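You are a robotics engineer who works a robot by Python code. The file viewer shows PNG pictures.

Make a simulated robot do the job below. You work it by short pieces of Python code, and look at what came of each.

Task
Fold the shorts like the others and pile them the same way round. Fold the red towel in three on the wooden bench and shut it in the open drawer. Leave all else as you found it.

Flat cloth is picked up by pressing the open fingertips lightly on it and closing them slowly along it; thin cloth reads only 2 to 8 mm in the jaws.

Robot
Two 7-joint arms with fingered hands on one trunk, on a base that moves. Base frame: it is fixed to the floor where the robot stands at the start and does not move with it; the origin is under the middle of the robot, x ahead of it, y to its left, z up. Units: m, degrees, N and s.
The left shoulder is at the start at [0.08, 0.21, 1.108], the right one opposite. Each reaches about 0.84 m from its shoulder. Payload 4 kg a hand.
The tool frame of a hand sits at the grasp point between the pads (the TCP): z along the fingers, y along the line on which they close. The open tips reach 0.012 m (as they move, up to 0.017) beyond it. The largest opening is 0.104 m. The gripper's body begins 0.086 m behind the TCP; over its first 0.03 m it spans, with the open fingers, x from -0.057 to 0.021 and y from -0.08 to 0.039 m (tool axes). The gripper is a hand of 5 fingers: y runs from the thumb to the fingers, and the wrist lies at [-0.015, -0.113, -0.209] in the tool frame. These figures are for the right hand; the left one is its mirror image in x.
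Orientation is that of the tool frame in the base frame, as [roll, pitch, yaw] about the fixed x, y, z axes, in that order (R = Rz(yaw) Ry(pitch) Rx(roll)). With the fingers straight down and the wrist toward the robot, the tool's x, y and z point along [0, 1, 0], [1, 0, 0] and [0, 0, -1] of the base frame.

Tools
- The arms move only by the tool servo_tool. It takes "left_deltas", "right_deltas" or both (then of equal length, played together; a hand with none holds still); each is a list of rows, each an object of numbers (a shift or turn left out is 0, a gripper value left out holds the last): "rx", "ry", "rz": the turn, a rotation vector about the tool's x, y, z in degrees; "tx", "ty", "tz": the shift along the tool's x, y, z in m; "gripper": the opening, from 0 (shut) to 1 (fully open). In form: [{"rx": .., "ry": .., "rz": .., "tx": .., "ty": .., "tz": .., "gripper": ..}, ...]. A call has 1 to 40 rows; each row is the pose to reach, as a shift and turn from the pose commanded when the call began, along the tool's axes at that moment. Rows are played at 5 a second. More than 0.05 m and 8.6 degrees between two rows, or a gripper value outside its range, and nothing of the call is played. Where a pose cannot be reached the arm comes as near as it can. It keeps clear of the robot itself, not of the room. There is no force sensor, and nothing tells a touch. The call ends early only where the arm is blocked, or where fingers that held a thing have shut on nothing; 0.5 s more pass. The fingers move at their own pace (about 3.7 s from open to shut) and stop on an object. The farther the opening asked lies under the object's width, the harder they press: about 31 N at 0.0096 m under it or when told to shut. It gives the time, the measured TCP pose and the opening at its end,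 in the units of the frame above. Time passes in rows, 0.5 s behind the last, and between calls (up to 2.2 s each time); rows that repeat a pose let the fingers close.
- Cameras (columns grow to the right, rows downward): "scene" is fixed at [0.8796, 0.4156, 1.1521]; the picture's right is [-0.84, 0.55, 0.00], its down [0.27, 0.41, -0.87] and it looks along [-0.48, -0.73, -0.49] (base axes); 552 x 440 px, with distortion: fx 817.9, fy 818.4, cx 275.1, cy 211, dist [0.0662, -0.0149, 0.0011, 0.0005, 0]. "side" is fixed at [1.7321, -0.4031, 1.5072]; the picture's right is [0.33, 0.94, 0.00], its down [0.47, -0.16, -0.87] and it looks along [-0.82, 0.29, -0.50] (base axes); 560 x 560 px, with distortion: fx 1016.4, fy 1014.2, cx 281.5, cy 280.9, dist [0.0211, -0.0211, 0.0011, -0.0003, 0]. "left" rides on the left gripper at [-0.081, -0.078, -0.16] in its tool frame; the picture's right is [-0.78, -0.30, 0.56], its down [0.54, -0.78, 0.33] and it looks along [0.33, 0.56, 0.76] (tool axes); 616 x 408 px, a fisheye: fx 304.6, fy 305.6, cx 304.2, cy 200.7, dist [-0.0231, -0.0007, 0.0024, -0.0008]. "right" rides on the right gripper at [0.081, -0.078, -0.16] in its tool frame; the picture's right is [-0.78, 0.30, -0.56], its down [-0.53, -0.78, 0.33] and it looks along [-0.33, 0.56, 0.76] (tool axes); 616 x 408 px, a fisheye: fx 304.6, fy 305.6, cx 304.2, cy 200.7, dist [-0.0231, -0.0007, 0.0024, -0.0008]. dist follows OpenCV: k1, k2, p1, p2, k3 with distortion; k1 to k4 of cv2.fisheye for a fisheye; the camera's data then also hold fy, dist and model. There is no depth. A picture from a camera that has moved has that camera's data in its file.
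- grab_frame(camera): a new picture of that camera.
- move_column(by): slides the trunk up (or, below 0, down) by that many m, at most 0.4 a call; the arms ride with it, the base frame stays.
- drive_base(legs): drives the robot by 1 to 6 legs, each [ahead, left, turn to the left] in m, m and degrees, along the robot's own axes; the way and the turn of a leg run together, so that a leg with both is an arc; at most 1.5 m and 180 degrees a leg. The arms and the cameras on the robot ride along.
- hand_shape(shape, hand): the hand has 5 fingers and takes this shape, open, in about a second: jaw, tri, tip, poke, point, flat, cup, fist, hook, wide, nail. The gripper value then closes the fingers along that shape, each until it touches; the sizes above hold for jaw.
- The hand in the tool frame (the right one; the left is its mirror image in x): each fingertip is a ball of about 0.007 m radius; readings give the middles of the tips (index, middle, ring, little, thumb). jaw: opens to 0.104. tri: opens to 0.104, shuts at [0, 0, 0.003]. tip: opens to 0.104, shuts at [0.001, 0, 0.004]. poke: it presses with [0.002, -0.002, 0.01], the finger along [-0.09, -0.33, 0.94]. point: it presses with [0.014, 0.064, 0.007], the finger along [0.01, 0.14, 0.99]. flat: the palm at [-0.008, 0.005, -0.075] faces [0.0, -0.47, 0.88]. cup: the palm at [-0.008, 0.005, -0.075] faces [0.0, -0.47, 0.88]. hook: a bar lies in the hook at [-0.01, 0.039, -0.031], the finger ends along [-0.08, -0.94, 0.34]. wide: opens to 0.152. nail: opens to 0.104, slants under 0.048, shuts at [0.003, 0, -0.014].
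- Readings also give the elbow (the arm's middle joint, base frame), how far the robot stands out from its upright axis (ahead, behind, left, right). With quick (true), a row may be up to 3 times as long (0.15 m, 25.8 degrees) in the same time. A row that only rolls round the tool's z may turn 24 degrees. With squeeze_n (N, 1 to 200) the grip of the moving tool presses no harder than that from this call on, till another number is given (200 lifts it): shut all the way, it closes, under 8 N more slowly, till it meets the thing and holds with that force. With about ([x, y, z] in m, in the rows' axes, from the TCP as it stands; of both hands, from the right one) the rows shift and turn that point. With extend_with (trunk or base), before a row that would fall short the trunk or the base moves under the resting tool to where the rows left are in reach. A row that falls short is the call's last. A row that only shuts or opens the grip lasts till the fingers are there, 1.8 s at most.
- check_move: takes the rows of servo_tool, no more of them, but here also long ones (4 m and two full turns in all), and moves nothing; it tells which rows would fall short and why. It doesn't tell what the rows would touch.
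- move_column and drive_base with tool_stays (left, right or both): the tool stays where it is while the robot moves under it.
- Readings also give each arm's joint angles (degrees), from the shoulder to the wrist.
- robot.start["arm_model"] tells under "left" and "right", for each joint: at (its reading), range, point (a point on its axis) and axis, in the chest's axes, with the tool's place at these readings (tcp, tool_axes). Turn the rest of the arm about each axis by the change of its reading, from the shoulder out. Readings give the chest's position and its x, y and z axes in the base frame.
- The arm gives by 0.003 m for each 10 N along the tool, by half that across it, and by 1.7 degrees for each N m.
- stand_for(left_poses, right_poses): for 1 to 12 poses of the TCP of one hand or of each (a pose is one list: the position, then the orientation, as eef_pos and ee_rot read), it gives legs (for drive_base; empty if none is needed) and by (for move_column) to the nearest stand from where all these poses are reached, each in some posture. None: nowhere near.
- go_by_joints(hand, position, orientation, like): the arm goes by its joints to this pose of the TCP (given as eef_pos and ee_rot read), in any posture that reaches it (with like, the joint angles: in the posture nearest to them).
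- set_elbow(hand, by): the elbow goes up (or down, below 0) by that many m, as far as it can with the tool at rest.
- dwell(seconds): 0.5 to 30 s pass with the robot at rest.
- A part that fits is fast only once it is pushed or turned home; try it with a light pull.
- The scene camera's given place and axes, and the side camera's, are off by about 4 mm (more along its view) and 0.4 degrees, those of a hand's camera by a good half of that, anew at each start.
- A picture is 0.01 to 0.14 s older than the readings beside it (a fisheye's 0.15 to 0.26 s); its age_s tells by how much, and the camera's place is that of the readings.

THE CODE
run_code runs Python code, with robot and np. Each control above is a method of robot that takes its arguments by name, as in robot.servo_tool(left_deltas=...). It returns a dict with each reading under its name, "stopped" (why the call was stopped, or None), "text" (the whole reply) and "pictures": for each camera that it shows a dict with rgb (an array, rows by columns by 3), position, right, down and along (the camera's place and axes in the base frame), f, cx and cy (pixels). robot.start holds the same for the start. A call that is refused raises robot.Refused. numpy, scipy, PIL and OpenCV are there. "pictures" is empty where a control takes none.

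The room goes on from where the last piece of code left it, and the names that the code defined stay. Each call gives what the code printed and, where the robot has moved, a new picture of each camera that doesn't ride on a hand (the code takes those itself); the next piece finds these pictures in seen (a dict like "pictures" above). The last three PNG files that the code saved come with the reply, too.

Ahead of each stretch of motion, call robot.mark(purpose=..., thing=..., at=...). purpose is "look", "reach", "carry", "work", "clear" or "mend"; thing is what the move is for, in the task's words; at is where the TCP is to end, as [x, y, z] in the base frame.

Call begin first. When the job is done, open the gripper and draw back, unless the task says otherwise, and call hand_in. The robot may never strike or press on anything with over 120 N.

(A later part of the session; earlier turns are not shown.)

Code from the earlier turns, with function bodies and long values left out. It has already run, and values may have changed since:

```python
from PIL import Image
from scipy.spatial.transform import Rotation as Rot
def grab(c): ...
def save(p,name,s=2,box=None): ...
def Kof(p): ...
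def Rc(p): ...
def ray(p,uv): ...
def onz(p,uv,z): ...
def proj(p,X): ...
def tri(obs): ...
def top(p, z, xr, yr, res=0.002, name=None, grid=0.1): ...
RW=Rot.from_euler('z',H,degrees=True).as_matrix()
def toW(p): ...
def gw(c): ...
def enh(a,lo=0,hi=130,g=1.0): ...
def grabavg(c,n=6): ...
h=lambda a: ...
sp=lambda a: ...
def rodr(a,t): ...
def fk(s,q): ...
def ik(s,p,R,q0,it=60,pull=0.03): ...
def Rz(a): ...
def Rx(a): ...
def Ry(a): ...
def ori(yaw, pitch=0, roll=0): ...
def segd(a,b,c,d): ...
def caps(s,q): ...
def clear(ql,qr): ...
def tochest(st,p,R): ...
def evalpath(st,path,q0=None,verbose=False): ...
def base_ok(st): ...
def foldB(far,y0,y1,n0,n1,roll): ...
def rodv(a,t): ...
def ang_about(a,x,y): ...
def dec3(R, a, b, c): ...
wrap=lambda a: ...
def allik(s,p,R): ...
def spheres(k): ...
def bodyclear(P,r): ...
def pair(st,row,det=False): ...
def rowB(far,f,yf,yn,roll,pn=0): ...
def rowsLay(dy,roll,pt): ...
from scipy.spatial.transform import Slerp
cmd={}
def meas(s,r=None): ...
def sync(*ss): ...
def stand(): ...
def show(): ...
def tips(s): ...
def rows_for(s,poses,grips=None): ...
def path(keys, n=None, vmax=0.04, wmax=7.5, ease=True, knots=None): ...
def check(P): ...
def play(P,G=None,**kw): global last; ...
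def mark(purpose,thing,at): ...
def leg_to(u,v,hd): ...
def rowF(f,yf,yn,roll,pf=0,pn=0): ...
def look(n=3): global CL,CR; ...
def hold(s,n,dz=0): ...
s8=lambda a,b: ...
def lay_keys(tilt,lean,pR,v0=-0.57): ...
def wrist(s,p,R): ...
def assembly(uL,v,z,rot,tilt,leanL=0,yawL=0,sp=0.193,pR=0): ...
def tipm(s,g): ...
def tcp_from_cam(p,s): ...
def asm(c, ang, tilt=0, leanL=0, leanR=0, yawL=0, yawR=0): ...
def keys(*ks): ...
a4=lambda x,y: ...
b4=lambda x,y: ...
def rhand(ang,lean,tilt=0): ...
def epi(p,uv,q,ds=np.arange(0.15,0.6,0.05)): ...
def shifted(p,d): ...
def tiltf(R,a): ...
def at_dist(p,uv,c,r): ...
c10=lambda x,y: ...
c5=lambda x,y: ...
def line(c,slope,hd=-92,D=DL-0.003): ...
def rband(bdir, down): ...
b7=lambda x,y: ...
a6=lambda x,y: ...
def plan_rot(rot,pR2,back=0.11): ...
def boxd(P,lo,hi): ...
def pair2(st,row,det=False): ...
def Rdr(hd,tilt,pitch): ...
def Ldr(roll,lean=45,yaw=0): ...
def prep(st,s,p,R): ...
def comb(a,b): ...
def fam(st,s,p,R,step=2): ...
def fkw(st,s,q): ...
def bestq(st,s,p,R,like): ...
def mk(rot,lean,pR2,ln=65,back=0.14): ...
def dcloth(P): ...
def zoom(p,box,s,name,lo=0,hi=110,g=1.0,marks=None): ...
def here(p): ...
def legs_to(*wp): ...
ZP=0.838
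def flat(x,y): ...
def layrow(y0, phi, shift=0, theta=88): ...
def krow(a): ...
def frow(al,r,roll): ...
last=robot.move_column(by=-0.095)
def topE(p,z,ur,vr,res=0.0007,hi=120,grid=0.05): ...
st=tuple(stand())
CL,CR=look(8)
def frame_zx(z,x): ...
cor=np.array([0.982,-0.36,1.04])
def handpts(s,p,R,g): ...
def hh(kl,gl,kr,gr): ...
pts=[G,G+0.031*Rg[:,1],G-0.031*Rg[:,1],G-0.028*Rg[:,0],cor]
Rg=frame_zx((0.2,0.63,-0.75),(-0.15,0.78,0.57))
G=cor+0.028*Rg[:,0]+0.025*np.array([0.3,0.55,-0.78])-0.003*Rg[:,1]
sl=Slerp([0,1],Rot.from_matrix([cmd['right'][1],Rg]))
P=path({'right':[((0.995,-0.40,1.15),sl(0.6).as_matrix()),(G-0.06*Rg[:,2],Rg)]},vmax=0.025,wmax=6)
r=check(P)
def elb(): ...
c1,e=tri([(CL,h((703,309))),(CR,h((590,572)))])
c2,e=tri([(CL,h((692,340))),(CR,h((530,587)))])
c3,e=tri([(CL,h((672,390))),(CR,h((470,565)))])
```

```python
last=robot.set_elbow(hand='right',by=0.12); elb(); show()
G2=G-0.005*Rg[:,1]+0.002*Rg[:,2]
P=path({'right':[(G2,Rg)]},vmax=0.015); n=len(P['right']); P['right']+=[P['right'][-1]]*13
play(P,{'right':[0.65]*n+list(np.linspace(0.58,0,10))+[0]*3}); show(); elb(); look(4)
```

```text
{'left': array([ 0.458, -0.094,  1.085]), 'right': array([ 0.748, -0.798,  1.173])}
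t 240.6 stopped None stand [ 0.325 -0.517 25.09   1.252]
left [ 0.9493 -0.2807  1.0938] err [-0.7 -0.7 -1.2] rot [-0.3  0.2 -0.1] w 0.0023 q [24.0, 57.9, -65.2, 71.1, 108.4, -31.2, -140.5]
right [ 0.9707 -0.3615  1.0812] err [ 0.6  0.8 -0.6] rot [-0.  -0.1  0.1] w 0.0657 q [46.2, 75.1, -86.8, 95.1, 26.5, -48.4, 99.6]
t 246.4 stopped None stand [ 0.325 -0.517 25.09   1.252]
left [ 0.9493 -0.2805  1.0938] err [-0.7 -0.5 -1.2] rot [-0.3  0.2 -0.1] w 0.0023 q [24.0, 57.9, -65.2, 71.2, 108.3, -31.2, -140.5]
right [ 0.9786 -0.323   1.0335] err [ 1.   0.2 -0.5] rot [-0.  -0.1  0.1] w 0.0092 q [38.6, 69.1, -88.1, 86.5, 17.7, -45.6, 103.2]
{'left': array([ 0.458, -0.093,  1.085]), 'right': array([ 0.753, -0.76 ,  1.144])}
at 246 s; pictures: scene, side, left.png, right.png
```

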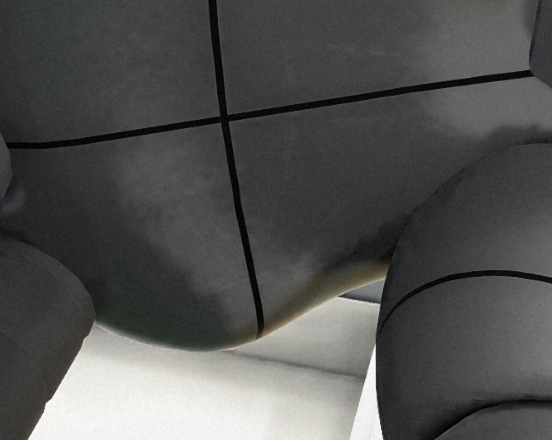

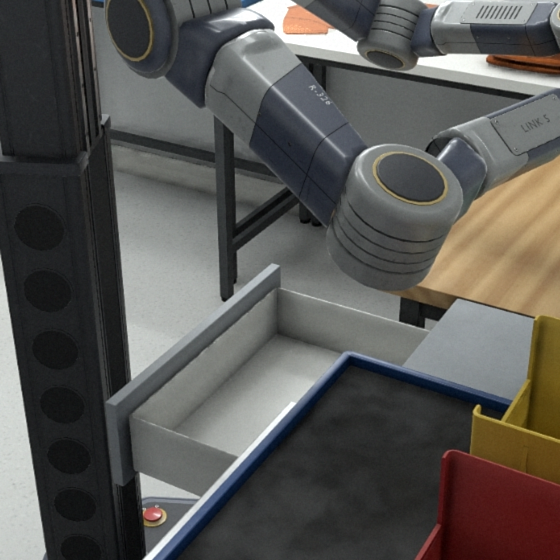

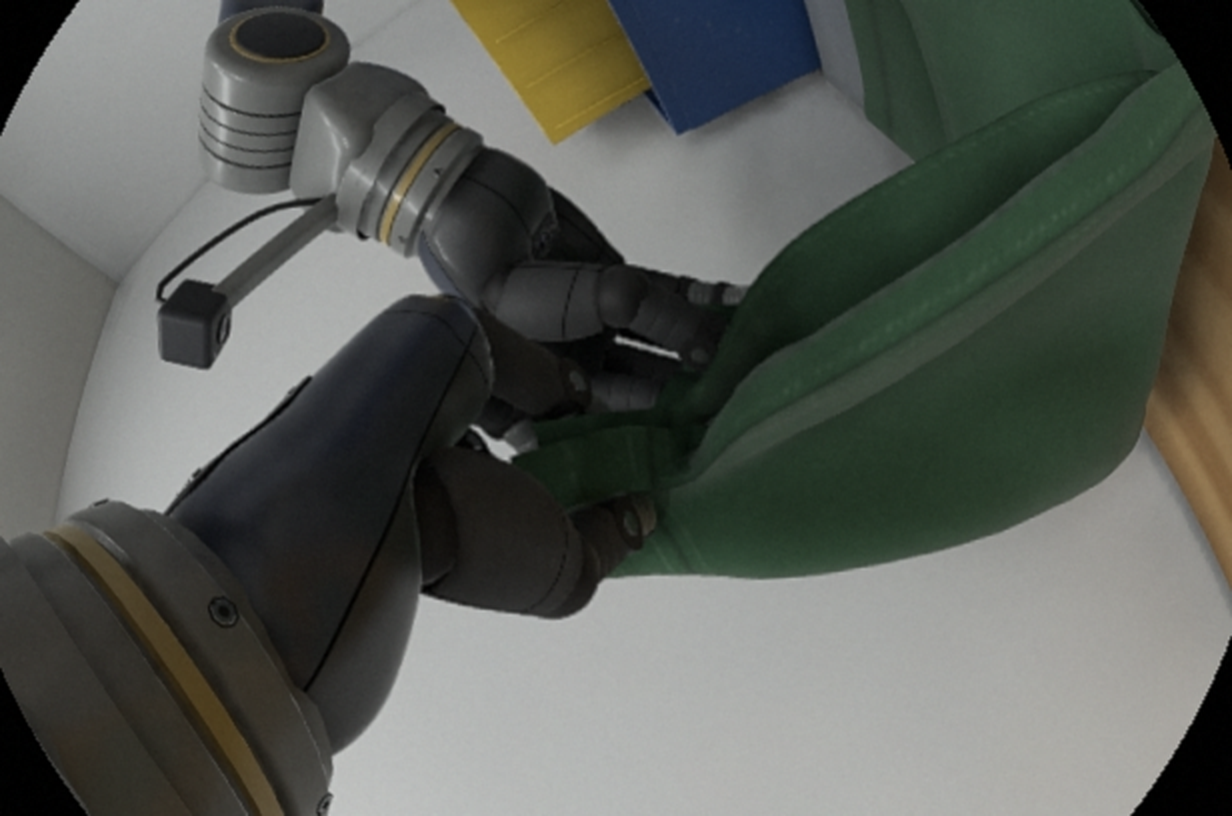

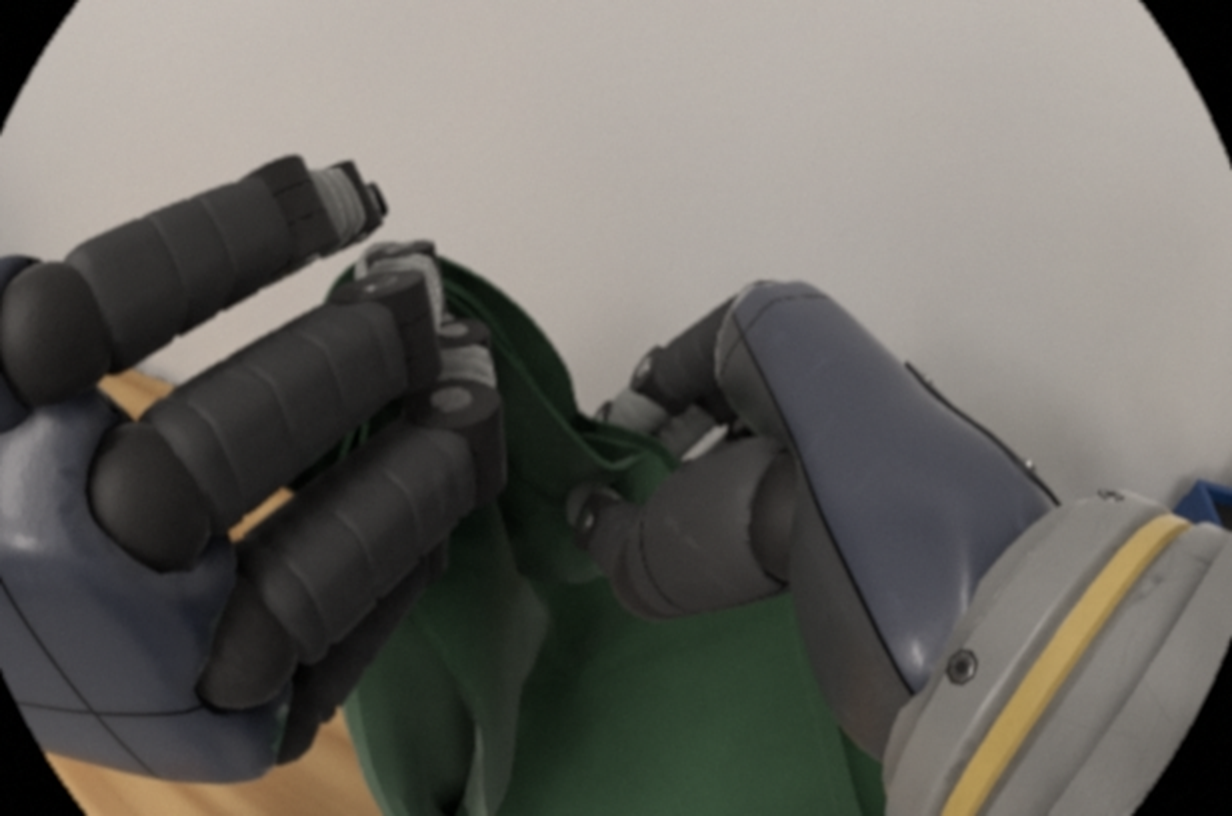

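```python
SP=0.106
def lay2(vT,phi=15,yaw=17,shift=0,theta=88,hd=65):
    # touch line crosses the centre edge (u=1.118) at v=vT
    n=np.array([np.sin(np.radians(phi)),np.cos(np.radians(phi))]); T=np.array([1.118,vT]); out=[]
    for x,y in ((0.149,0.025),(0.149-SP,0.025)):
        Q=flat(x,y); d=(Q-T)@n; th=np.radians(theta)
        p=np.r_[Q-d*(1-np.cos(th))*n+shift*n,ZP+d*np.sin(th)]
        piv=np.array([1.118,-0.31,0]); out.append(piv+Rz(phi-yaw)@(p-piv))
    return {'left':(out[0],Ldr(0,65+phi*0.8,-yaw)),'right':(out[1],Rz(-yaw)@Ry(-phi-3)@ori(hd))}
def fold2(f):
    pass
K0=lay2(-0.59,shift=-0.035,theta=90)
K1=[lay2(-0.555,shift=-0.025),lay2(-0.52,shift=-0.012,theta=86),lay2(-0.46,shift=0,theta=85),lay2(-0.39,shift=0,theta=85),lay2(-0.32,shift=0,theta=87)]
kU={'left':(np.array([0.94,-0.30,1.11]),Ldr(0,78,-12)),'right':(np.array([1.035,-0.325,1.12]),Rz(-12)@Ry(-18)@ori(62))}
for k in [kU,K0]+K1: print(k['left'][0].round(3),k['right'][0].round(3),pair2(st,k,True),hh(k['left'],0,k['right'],0))
```

```text
[ 0.94 -0.3   1.11] [ 1.035 -0.325  1.12 ] (np.float64(0.049), np.float64(0.049), np.float64(0.491), np.float64(0.507), array([ -31.,   57.,   49.,   63.,   39.,  -90., -158.]), array([  2.,  69., -19.,  57.,  15., -76., -15.])) (0.037, 18, 27)
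[ 0.831 -0.542  1.305] [ 0.929 -0.572  1.332] (np.float64(0.065), np.float64(0.065), np.float64(0.393), np.float64(0.419), array([  9., 103., -79.,  91., -87.,  21., 109.]), array([ 61., 107., -49.,  84.,  86., -88.,  -0.])) (0.049, 15, 22)
[ 0.848 -0.485  1.271] [ 0.946 -0.514  1.298] (np.float64(0.064), np.float64(0.064), np.float64(0.393), np.float64(0.42), array([ 16.,  94., -77.,  91., -75.,  24.,  87.]), array([ 52., 103., -54.,  84.,  78., -86.,   5.])) (0.049, 15, 22)
[ 0.866 -0.428  1.236] [ 0.964 -0.456  1.263] (np.float64(0.064), np.float64(0.064), np.float64(0.406), np.float64(0.432), array([ 23.,  90., -81.,  88., -52.,  25.,  60.]), array([ 45., 104., -64.,  81.,  75., -78.,  10.])) (0.049, 15, 22)
[ 0.887 -0.36   1.178] [ 0.985 -0.387  1.205] (np.float64(0.064), np.float64(0.064), np.float64(0.435), np.float64(0.454), array([ -38.,   57.,   43.,   80.,   41.,  -98., -143.]), array([ 10.,  73., -22.,  74.,  21., -96., -10.])) (0.048, 15, 22)
[ 0.905 -0.301  1.11 ] [ 1.003 -0.328  1.138] (np.float64(0.064), np.float64(0.064), np.float64(0.476), np.float64(0.484), array([ -27.,   53.,   41.,   68.,   48.,  -96., -154.]), array([  2.,  68., -20.,  65.,  12., -84., -10.])) (0.048, 15, 22)
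[ 0.921 -0.248  1.044] [ 1.019 -0.277  1.071] (np.float64(0.06), np.float64(0.064), np.float64(0.524), np.float64(0.521), array([-21.,  88., 127.,  51., -40., -97., 157.]), array([ -6.,  65., -15.,  52.,   5., -70.,  -9.])) (0.049, 15, 22)
at 246 s; pictures: none, as the robot has not moved
```

```python
pl,Rl=cmd['left']; pr,Rr=cmd['right']
sl=Slerp([0,1],Rot.from_matrix([Rr,kU['right'][1]]))
km={'left':((pl+kU['left'][0])/2,Ldr(0,79,-6)),'right':(np.array([1.018,-0.335,1.075]),sl(0.5).as_matrix())}
P=path(keys(km,kU),vmax=0.02,wmax=6)
print([hh(a,0,b_,0)[0] for a,b_ in zip(P['left'],P['right'])],[round(float(np.linalg.norm(a[0]-b_[0])),3) for a,b_ in zip(P['left'],P['right'])]); r=check(P)
if 'every row' in r['text']:
    mark('mend','shorts',K0['right'][0])
    play(P); show(); elb(); look(3)
```

```text
[0.033, 0.033, 0.032, 0.032, 0.033, 0.033, 0.034, 0.034, 0.035, 0.035, 0.036, 0.036, 0.037, 0.037] [0.08, 0.081, 0.082, 0.084, 0.087, 0.089, 0.09, 0.091, 0.093, 0.095, 0.096, 0.097, 0.098, 0.099]
every row is in reach
left fingertips at the last pose, as now bent (base frame): [[0.915, 0.379, 1.1], [0.917, 0.383, 1.119], [0.914, 0.388, 1.135], [0.907, 0.383, 1.153], [0.905, 0.39, 1.106]]
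right fingertips at the last pose, as now bent (base frame): [[0.992, 0.448, 1.116], [1.007, 0.445, 1.122], [1.022, 0.442, 1.127], [1.032, 0.442, 1.144], [0.995, 0.433, 1.12]]
t 249.6 stopped None stand [ 0.325 -0.517 25.09   1.251]
left [ 0.9389 -0.2998  1.1092] err [-1.1  0.2 -0.8] rot [-0.3  0.1  0.1] w 0.0023 q [21.1, 61.0, -59.9, 65.6, 115.8, -46.7, -147.1]
right [ 1.0357 -0.3245  1.1194] err [ 0.7  0.5 -0.6] rot [ 0.   0.  -0.1] w 0.0083 q [22.3, 102.9, -99.7, 59.3, 78.6, -47.2, 16.5]
{'left': array([ 0.473, -0.097,  1.097]), 'right': array([ 0.778, -0.681,  1.322])}
at 250 s; pictures: scene, side, left.png, right.png
```

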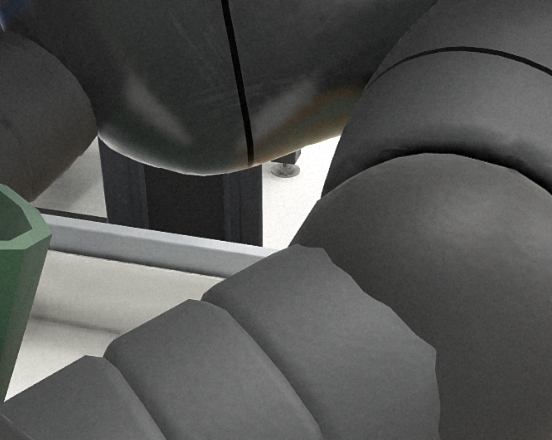

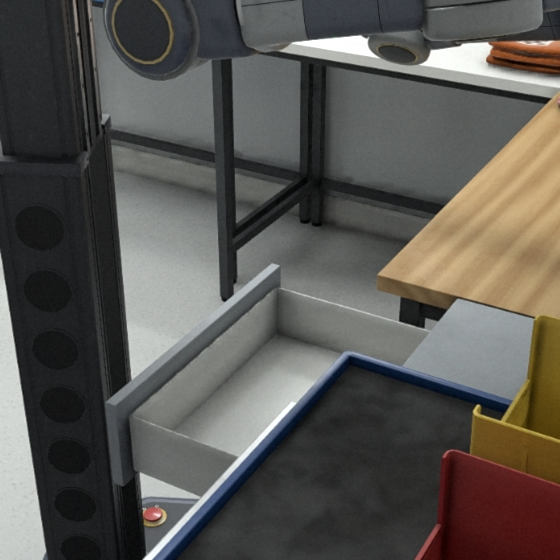

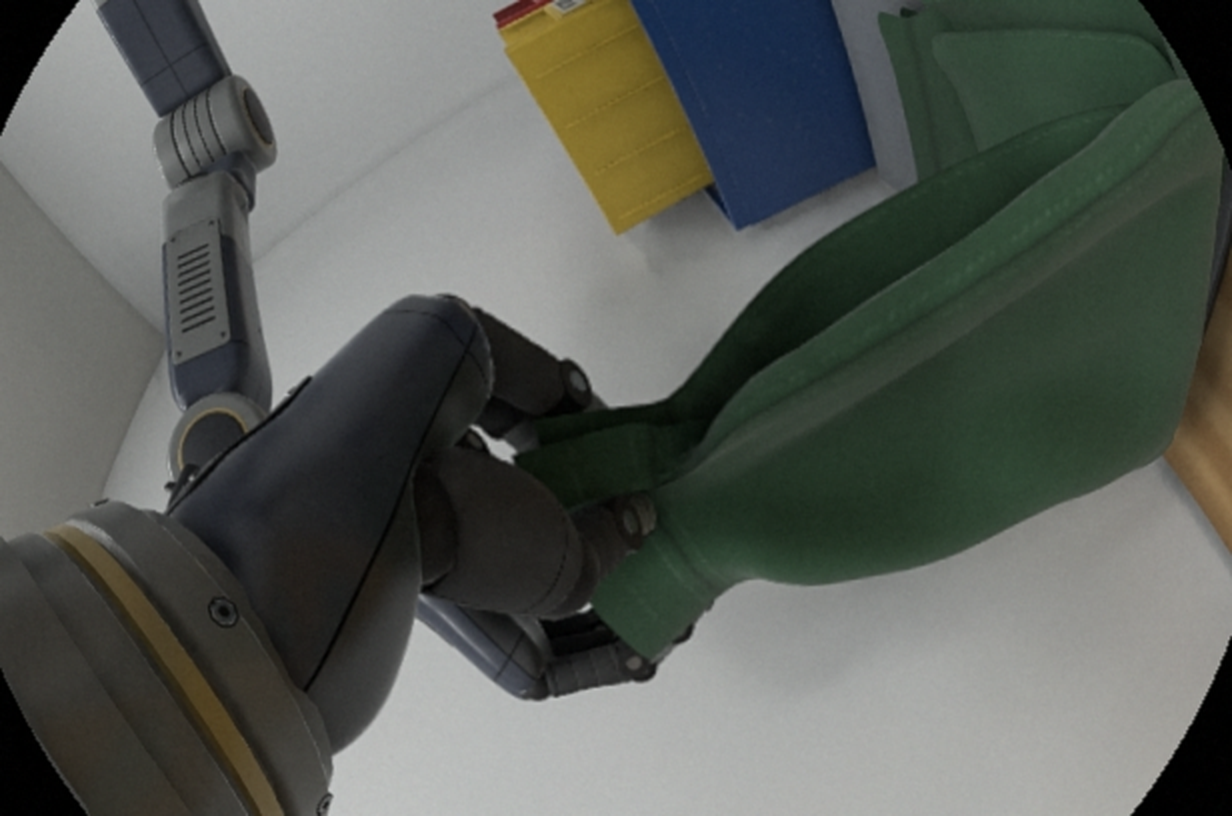

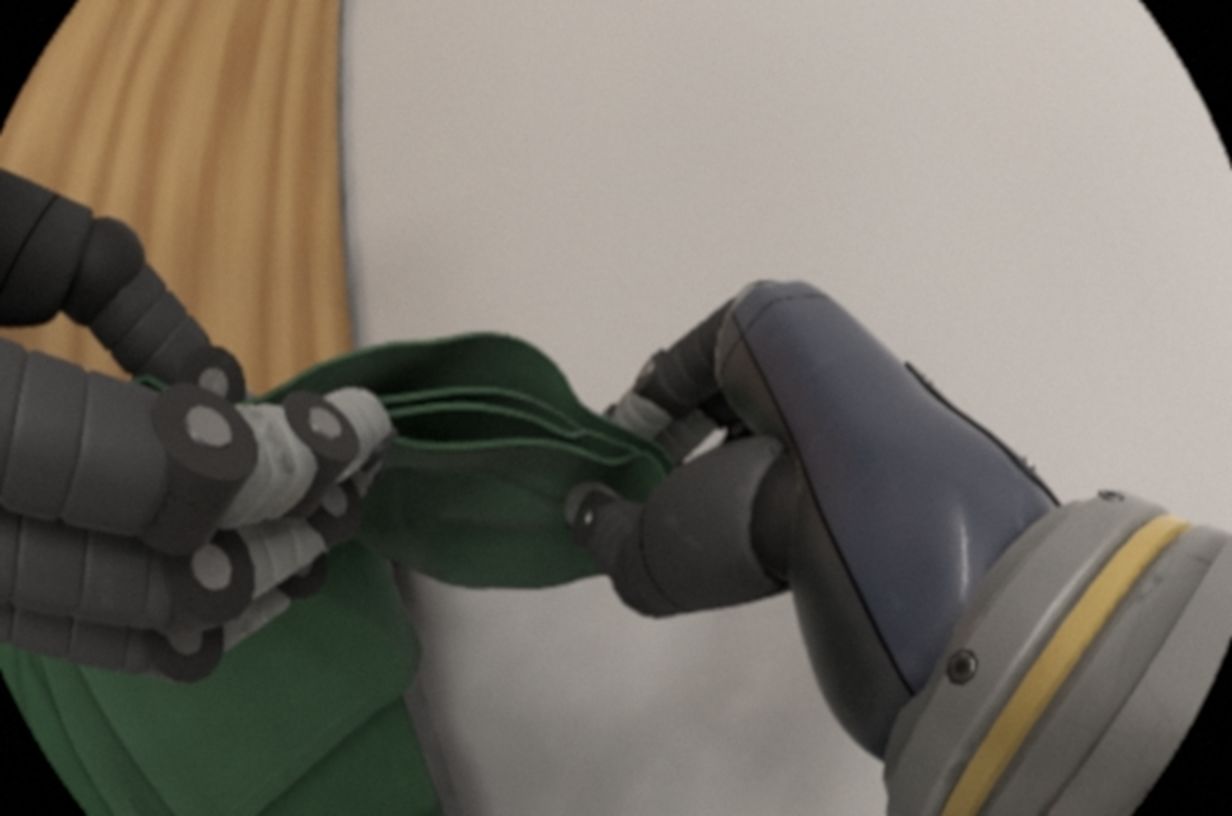

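```python
K0u={s:(K0[s][0]+[0,0,0.008],K0[s][1]) for s in K0}
P=path(keys(lay2(-0.47,shift=-0.012,theta=88),lay2(-0.55,shift=-0.025,theta=90),K0u),vmax=0.025,wmax=4); r=check(P)
if 'every row' in r['text']:
    play(P); last=robot.dwell(seconds=2.0); show(); elb(); look(3)
```

```text
every row is in reach
left fingertips at the last pose, as now bent (base frame): [[0.99, 0.125, 1.303], [0.992, 0.128, 1.322], [0.989, 0.133, 1.338], [0.982, 0.129, 1.356], [0.981, 0.136, 1.309]]
right fingertips at the last pose, as now bent (base frame): [[1.076, 0.192, 1.337], [1.088, 0.189, 1.342], [1.103, 0.183, 1.347], [1.113, 0.184, 1.364], [1.075, 0.178, 1.34]]
t 256.9 stopped None stand [ 0.325 -0.517 25.09   1.252]
left [ 0.8308 -0.5415  1.3119] err [-0.2  0.1 -0.7] rot [-0.   0.2  0. ] w 0.0023 q [8.9, 99.5, -73.4, 91.8, 87.4, -27.1, -69.3]
right [ 0.9302 -0.5716  1.3391] err [ 1.3  0.  -0.9] rot [-0.1 -0.1  0. ] w 0.0083 q [51.8, 100.1, -36.3, 83.8, 72.8, -101.4, -2.3]
{'left': array([ 0.544, -0.113,  1.296]), 'right': array([ 0.746, -0.82 ,  1.288])}
at 259 s; pictures: scene, side, left.png, right.png
```

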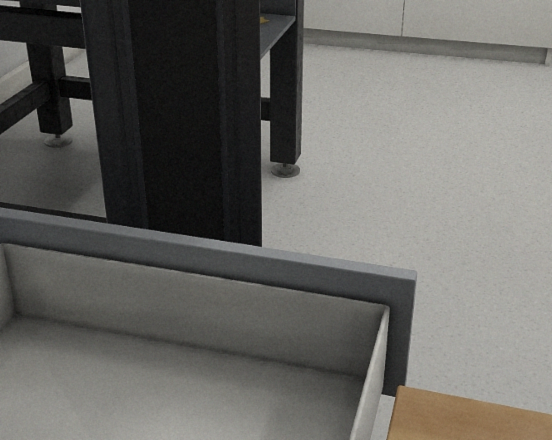

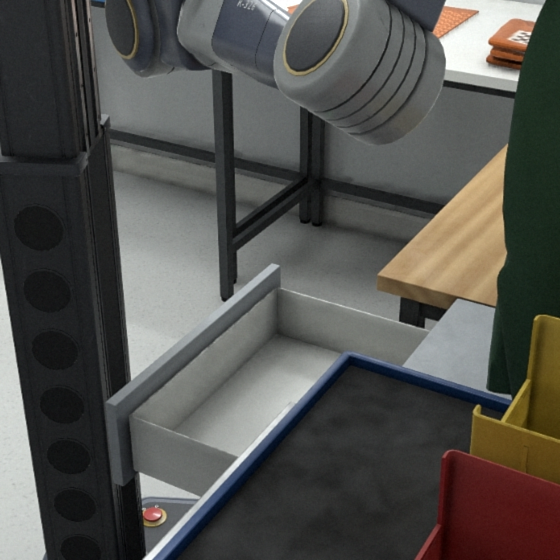

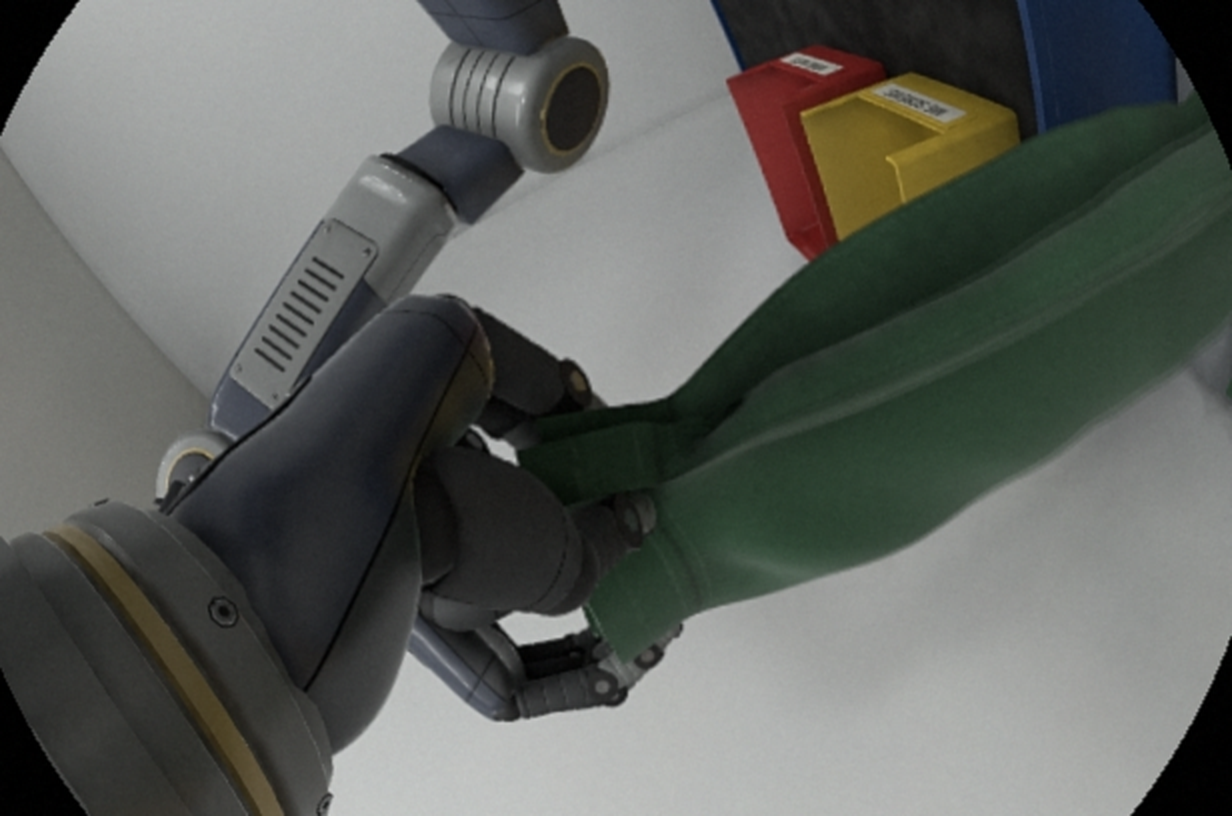

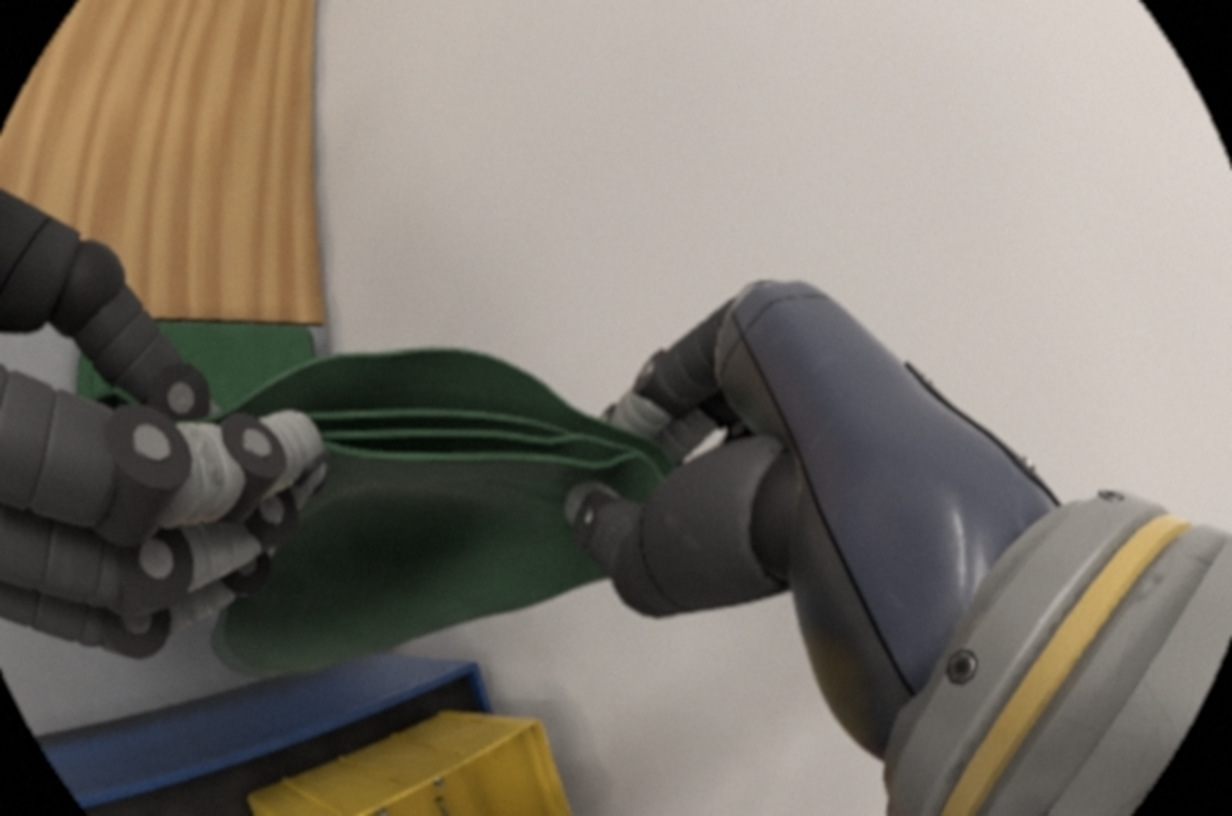

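```python
S_=grabavg('side',6); CL,CR=look(6)
zs=zoom(S_,(460,0,560,420),3,'side.png',0,90)
def onv(p,uv,v): d=ray(p,uv)[0]; o=np.array(p['position']); return (o+d*(v-o[1])/d[1]).round(3)
for uv in [(487,390),(503,200),(510,390),(498,300),(520,60)]: print(uv,[onv(S_,uv,v_) for v_ in (-0.5,-0.55,-0.6)])
for uv in [(215,640),(250,672),(400,650)]: print(uv,[onz(CR,h(uv),z_).round(3) for z_ in (0.88,1.05,1.15)])
zr=zoom(CR,(0,150,330,408),3,'right.png',0,110)
```

```text
(487, 390) [array([ 0.776, -0.5  ,  0.822]), array([ 0.791, -0.55 ,  0.859]), array([ 0.805, -0.6  ,  0.895])]
(503, 200) [array([ 0.769, -0.5  ,  1.06 ]), array([ 0.784, -0.55 ,  1.084]), array([ 0.798, -0.6  ,  1.108])]
(510, 390) [array([ 0.803, -0.5  ,  0.832]), array([ 0.816, -0.55 ,  0.868]), array([ 0.828, -0.6  ,  0.904])]
(498, 300) [array([ 0.776, -0.5  ,  0.942]), array([ 0.791, -0.55 ,  0.972]), array([ 0.805, -0.6  ,  1.003])]
(520, 60) [array([ 0.769, -0.5  ,  1.208]), array([ 0.784, -0.55 ,  1.224]), array([ 0.799, -0.6  ,  1.24 ])]
(215, 640) [array([[ 0.922, -0.63 ,  0.88 ]]), array([[ 0.879, -0.61 ,  1.05 ]]), array([[ 0.854, -0.599,  1.15 ]])]
(250, 672) [array([[ 0.948, -0.667,  0.88 ]]), array([[ 0.898, -0.637,  1.05 ]]), array([[ 0.868, -0.619,  1.15 ]])]
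(400, 650) [array([[ 1.125, -0.692,  0.88 ]]), array([[ 1.022, -0.654,  1.05 ]]), array([[ 0.962, -0.632,  1.15 ]])]
at 262 s; pictures: left.png, side.png, right.png
```

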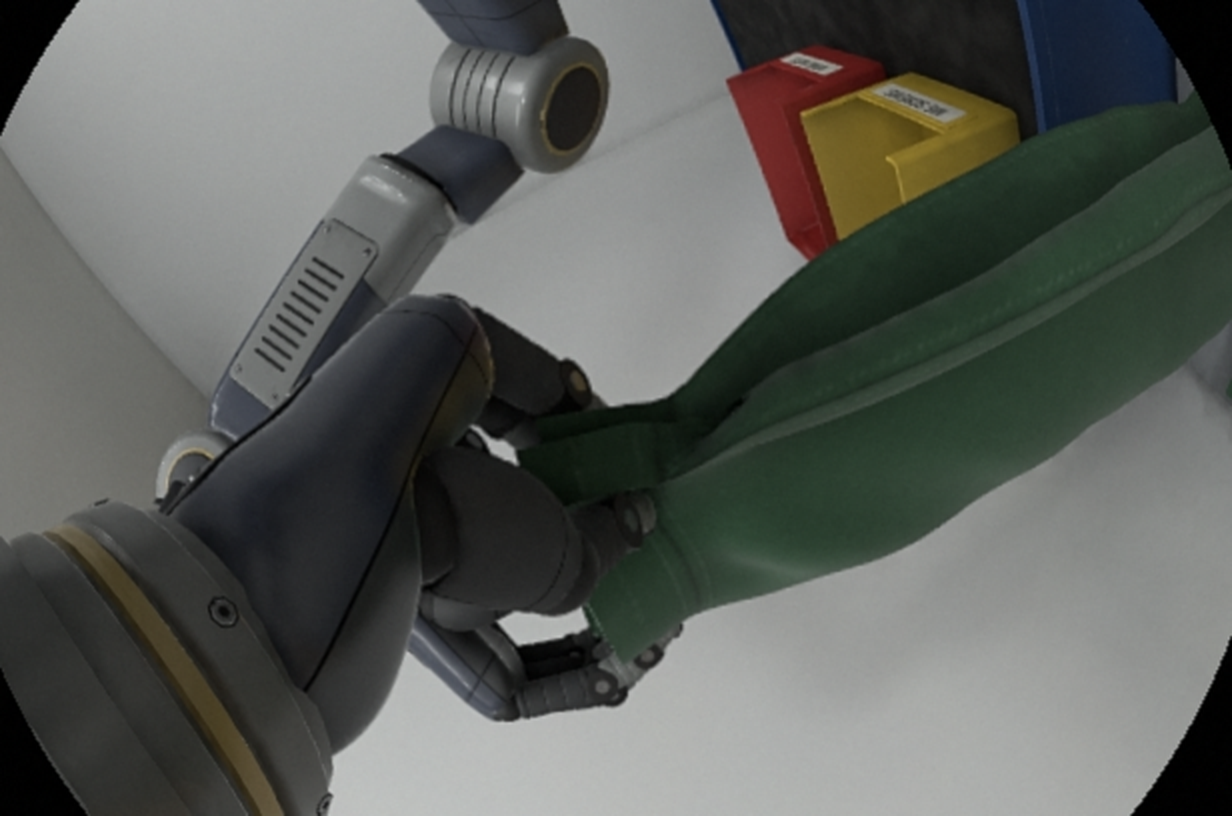

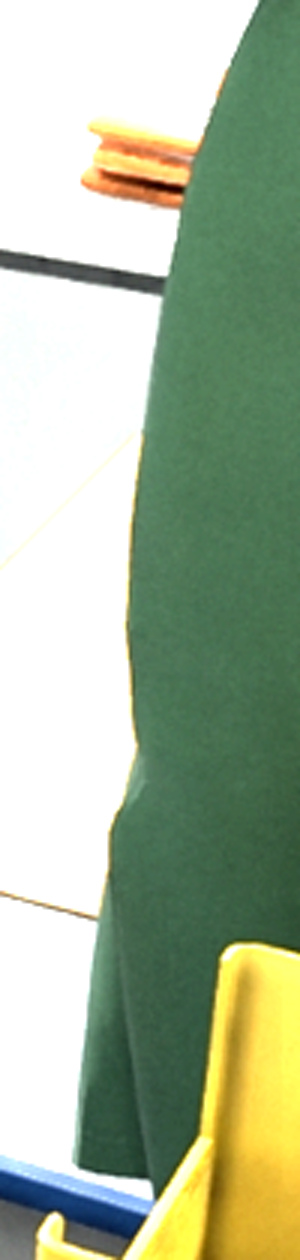

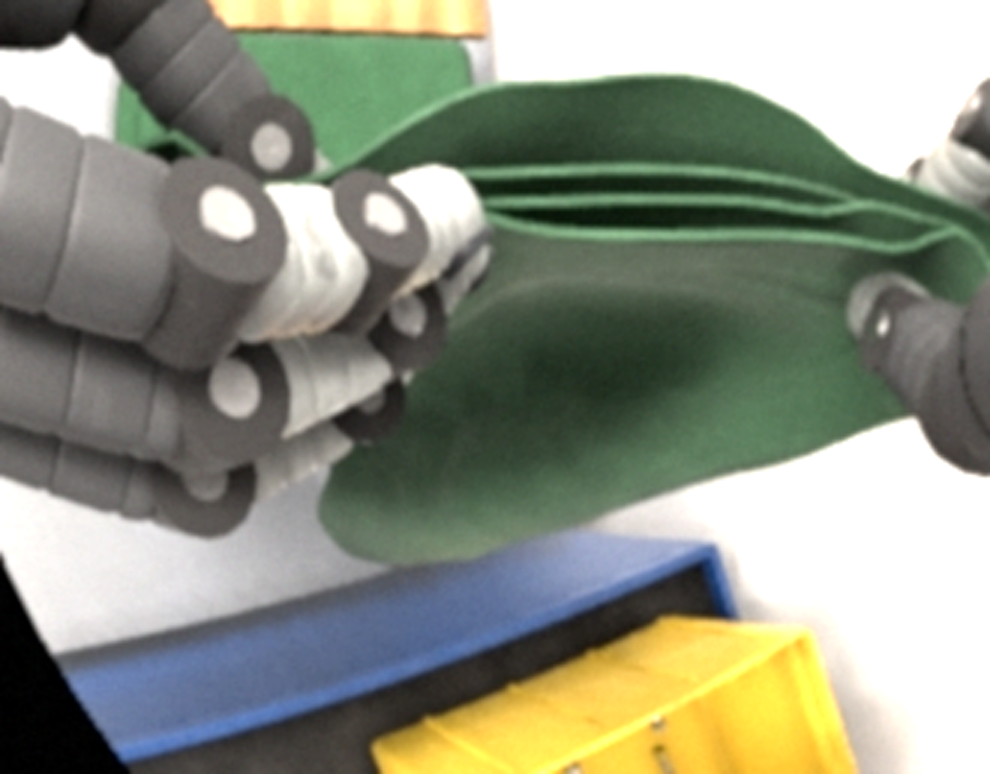

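```python
HD=92
K0=lay2(-0.59,shift=-0.035,theta=90,hd=HD,yaw=16); K0u={s:(K0[s][0]+[0,0,0.008],K0[s][1]) for s in K0}
K1=[lay2(-0.565,shift=-0.022,hd=HD,yaw=16),lay2(-0.525,shift=-0.010,theta=86,hd=HD,yaw=16),lay2(-0.46,shift=0,theta=85,hd=HD,yaw=16),lay2(-0.39,shift=0,theta=85,hd=HD-2,yaw=16),lay2(-0.325,shift=0,theta=87,hd=HD-6,yaw=16)]
for k in [K0u]+K1: print(k['left'][0].round(3),k['right'][0].round(3),pair2(st,k,True),hh(k['left'],0,k['right'],0))
P=path(keys(K0u),wmax=4); r=check(P)
if 'every row' in r['text']:
    play(P); last=robot.dwell(seconds=1.5); show(); elb(); look(3)
```

```text
[ 0.835 -0.547  1.313] [ 0.933 -0.575  1.34 ] (np.float64(0.067), np.float64(0.068), np.float64(0.398), np.float64(0.475), array([  8., 104., -79.,  89., -90.,  22., 113.]), array([ 56., 107., -47.,  68.,  98., -96., -34.])) (0.064, 15, 1)
[ 0.849 -0.496  1.28 ] [ 0.948 -0.523  1.308] (np.float64(0.068), np.float64(0.068), np.float64(0.395), np.float64(0.471), array([ 14.,  95., -76.,  90., -81.,  24.,  94.]), array([ 48., 104., -50.,  69.,  91., -92., -30.])) (0.064, 15, 1)
[ 0.867 -0.435  1.241] [ 0.966 -0.462  1.268] (np.float64(0.068), np.float64(0.068), np.float64(0.404), np.float64(0.477), array([ 22.,  91., -80.,  88., -57.,  24.,  66.]), array([ 44., 107., -66.,  67.,  97., -79., -28.])) (0.064, 15, 1)
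[ 0.887 -0.364  1.178] [ 0.987 -0.39   1.205] (np.float64(0.068), np.float64(0.068), np.float64(0.431), np.float64(0.493), array([ -39.,   56.,   44.,   81.,   40.,  -97., -142.]), array([ 12.,  79., -21.,  62.,  39., -97., -38.])) (0.065, 15, 1)
[ 0.904 -0.304  1.11 ] [ 1.004 -0.33   1.138] (np.float64(0.068), np.float64(0.068), np.float64(0.471), np.float64(0.513), array([ -28.,   52.,   42.,   69.,   47.,  -95., -153.]), array([  5.,  74., -19.,  55.,  31., -86., -38.])) (0.064, 15, 21)
[ 0.918 -0.256  1.048] [ 1.017 -0.283  1.076] (np.float64(0.063), np.float64(0.068), np.float64(0.514), np.float64(0.537), array([-23.,  90., 127.,  55., -40., -97., 156.]), array([ -2.,  70., -16.,  46.,  22., -73., -36.])) (0.063, 15, 21)
every row is in reach
left fingertips at the last pose, as now bent (base frame): [[0.997, 0.123, 1.303], [0.999, 0.127, 1.322], [0.996, 0.132, 1.338], [0.989, 0.128, 1.356], [0.989, 0.135, 1.309]]
right fingertips at the last pose, as now bent (base frame): [[1.075, 0.19, 1.335], [1.087, 0.194, 1.341], [1.103, 0.196, 1.347], [1.11, 0.203, 1.364], [1.081, 0.178, 1.34]]
t 265.4 stopped None stand [ 0.325 -0.517 25.09   1.252]
left [ 0.8343 -0.5463  1.3114] err [-0.7  0.3 -1.2] rot [ 0.2 -0.2 -0. ] w 0.0023 q [7.7, 100.4, -74.4, 91.3, 83.8, -26.5, -65.5]
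right [ 0.9338 -0.5747  1.3393] err [ 0.4  0.1 -0.7] rot [ 0.2 -0.1 -0. ] w 0.0079 q [48.3, 101.1, -33.4, 69.7, 83.5, -106.5, -32.7]
{'left': array([ 0.546, -0.117,  1.3  ]), 'right': array([ 0.755, -0.802,  1.293])}
at 266 s; pictures: scene, side, left.png, right.png
```

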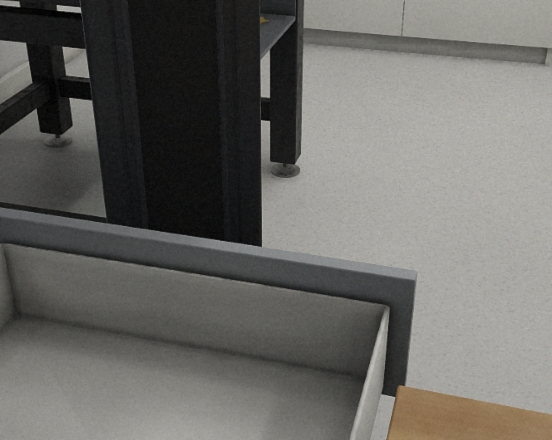

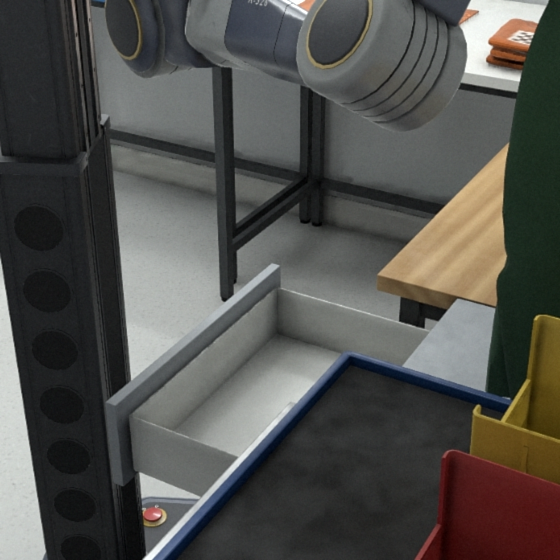

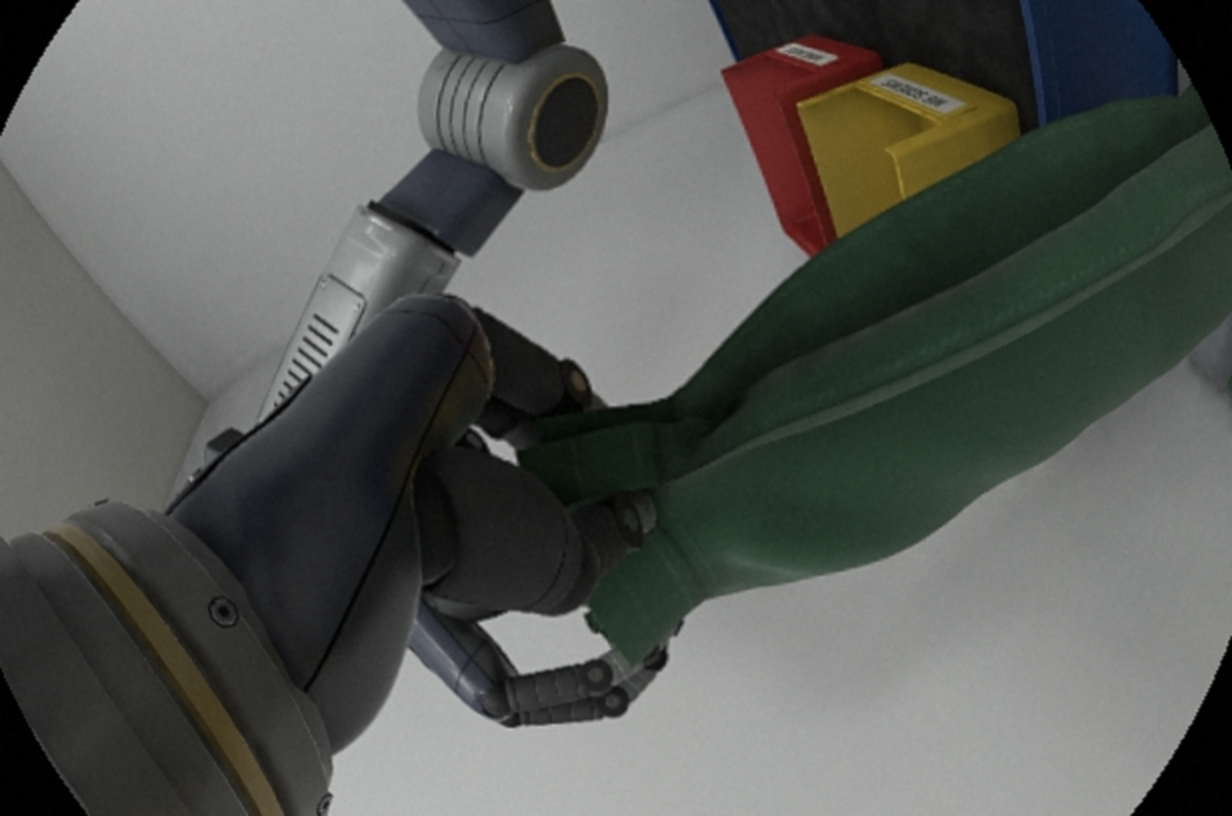

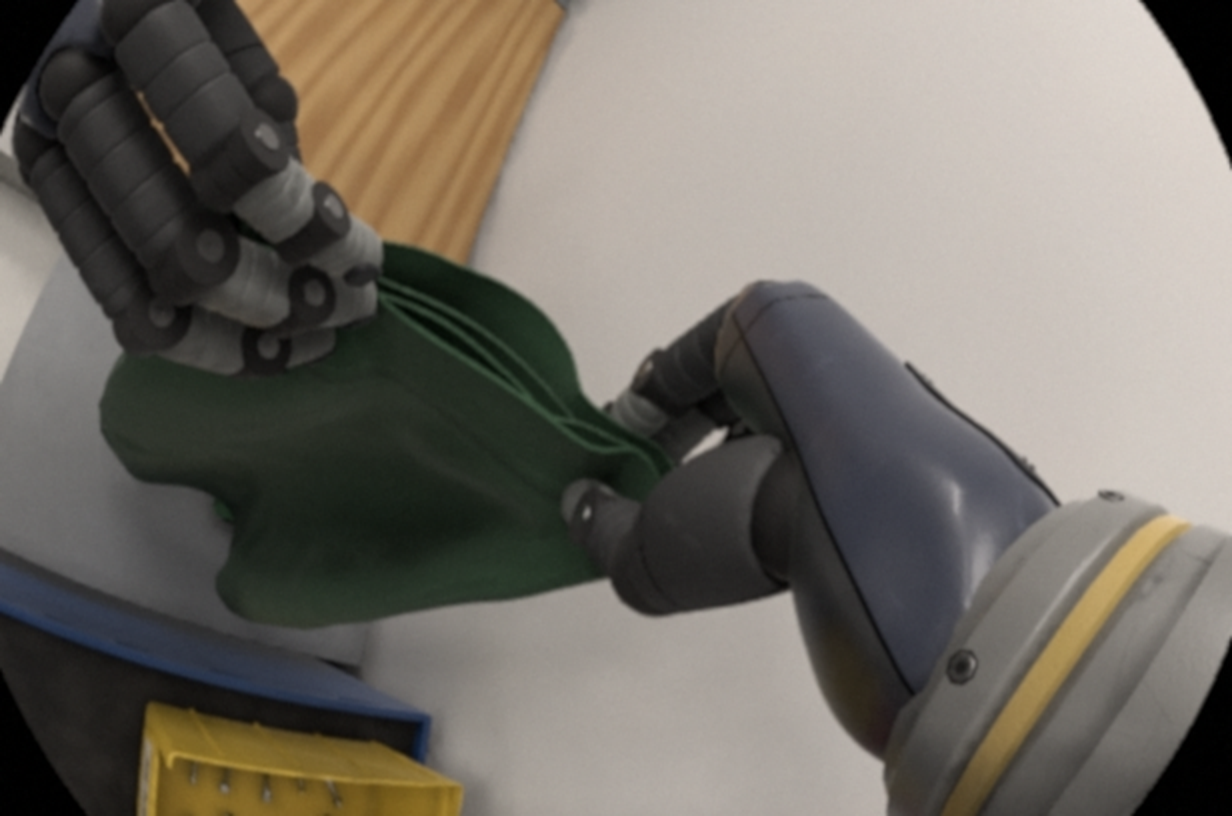

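```python
CL,CR=look(6)
a=topE(CR,0.87,(0.7,1.2),(-0.75,-0.35),0.0007,hi=110); b_=topE(CR,1.05,(0.7,1.2),(-0.75,-0.35),0.0007,hi=110); Image.fromarray(np.hstack([a,b_])).save('top.png')
zr=zoom(CR,(30,150,330,330),4,'right.png',10,80); print(CR['position'])
```

```text
[ 0.79325608 -0.61874047  1.4685    ]
at 266 s; pictures: left.png, top.png, right.png
```

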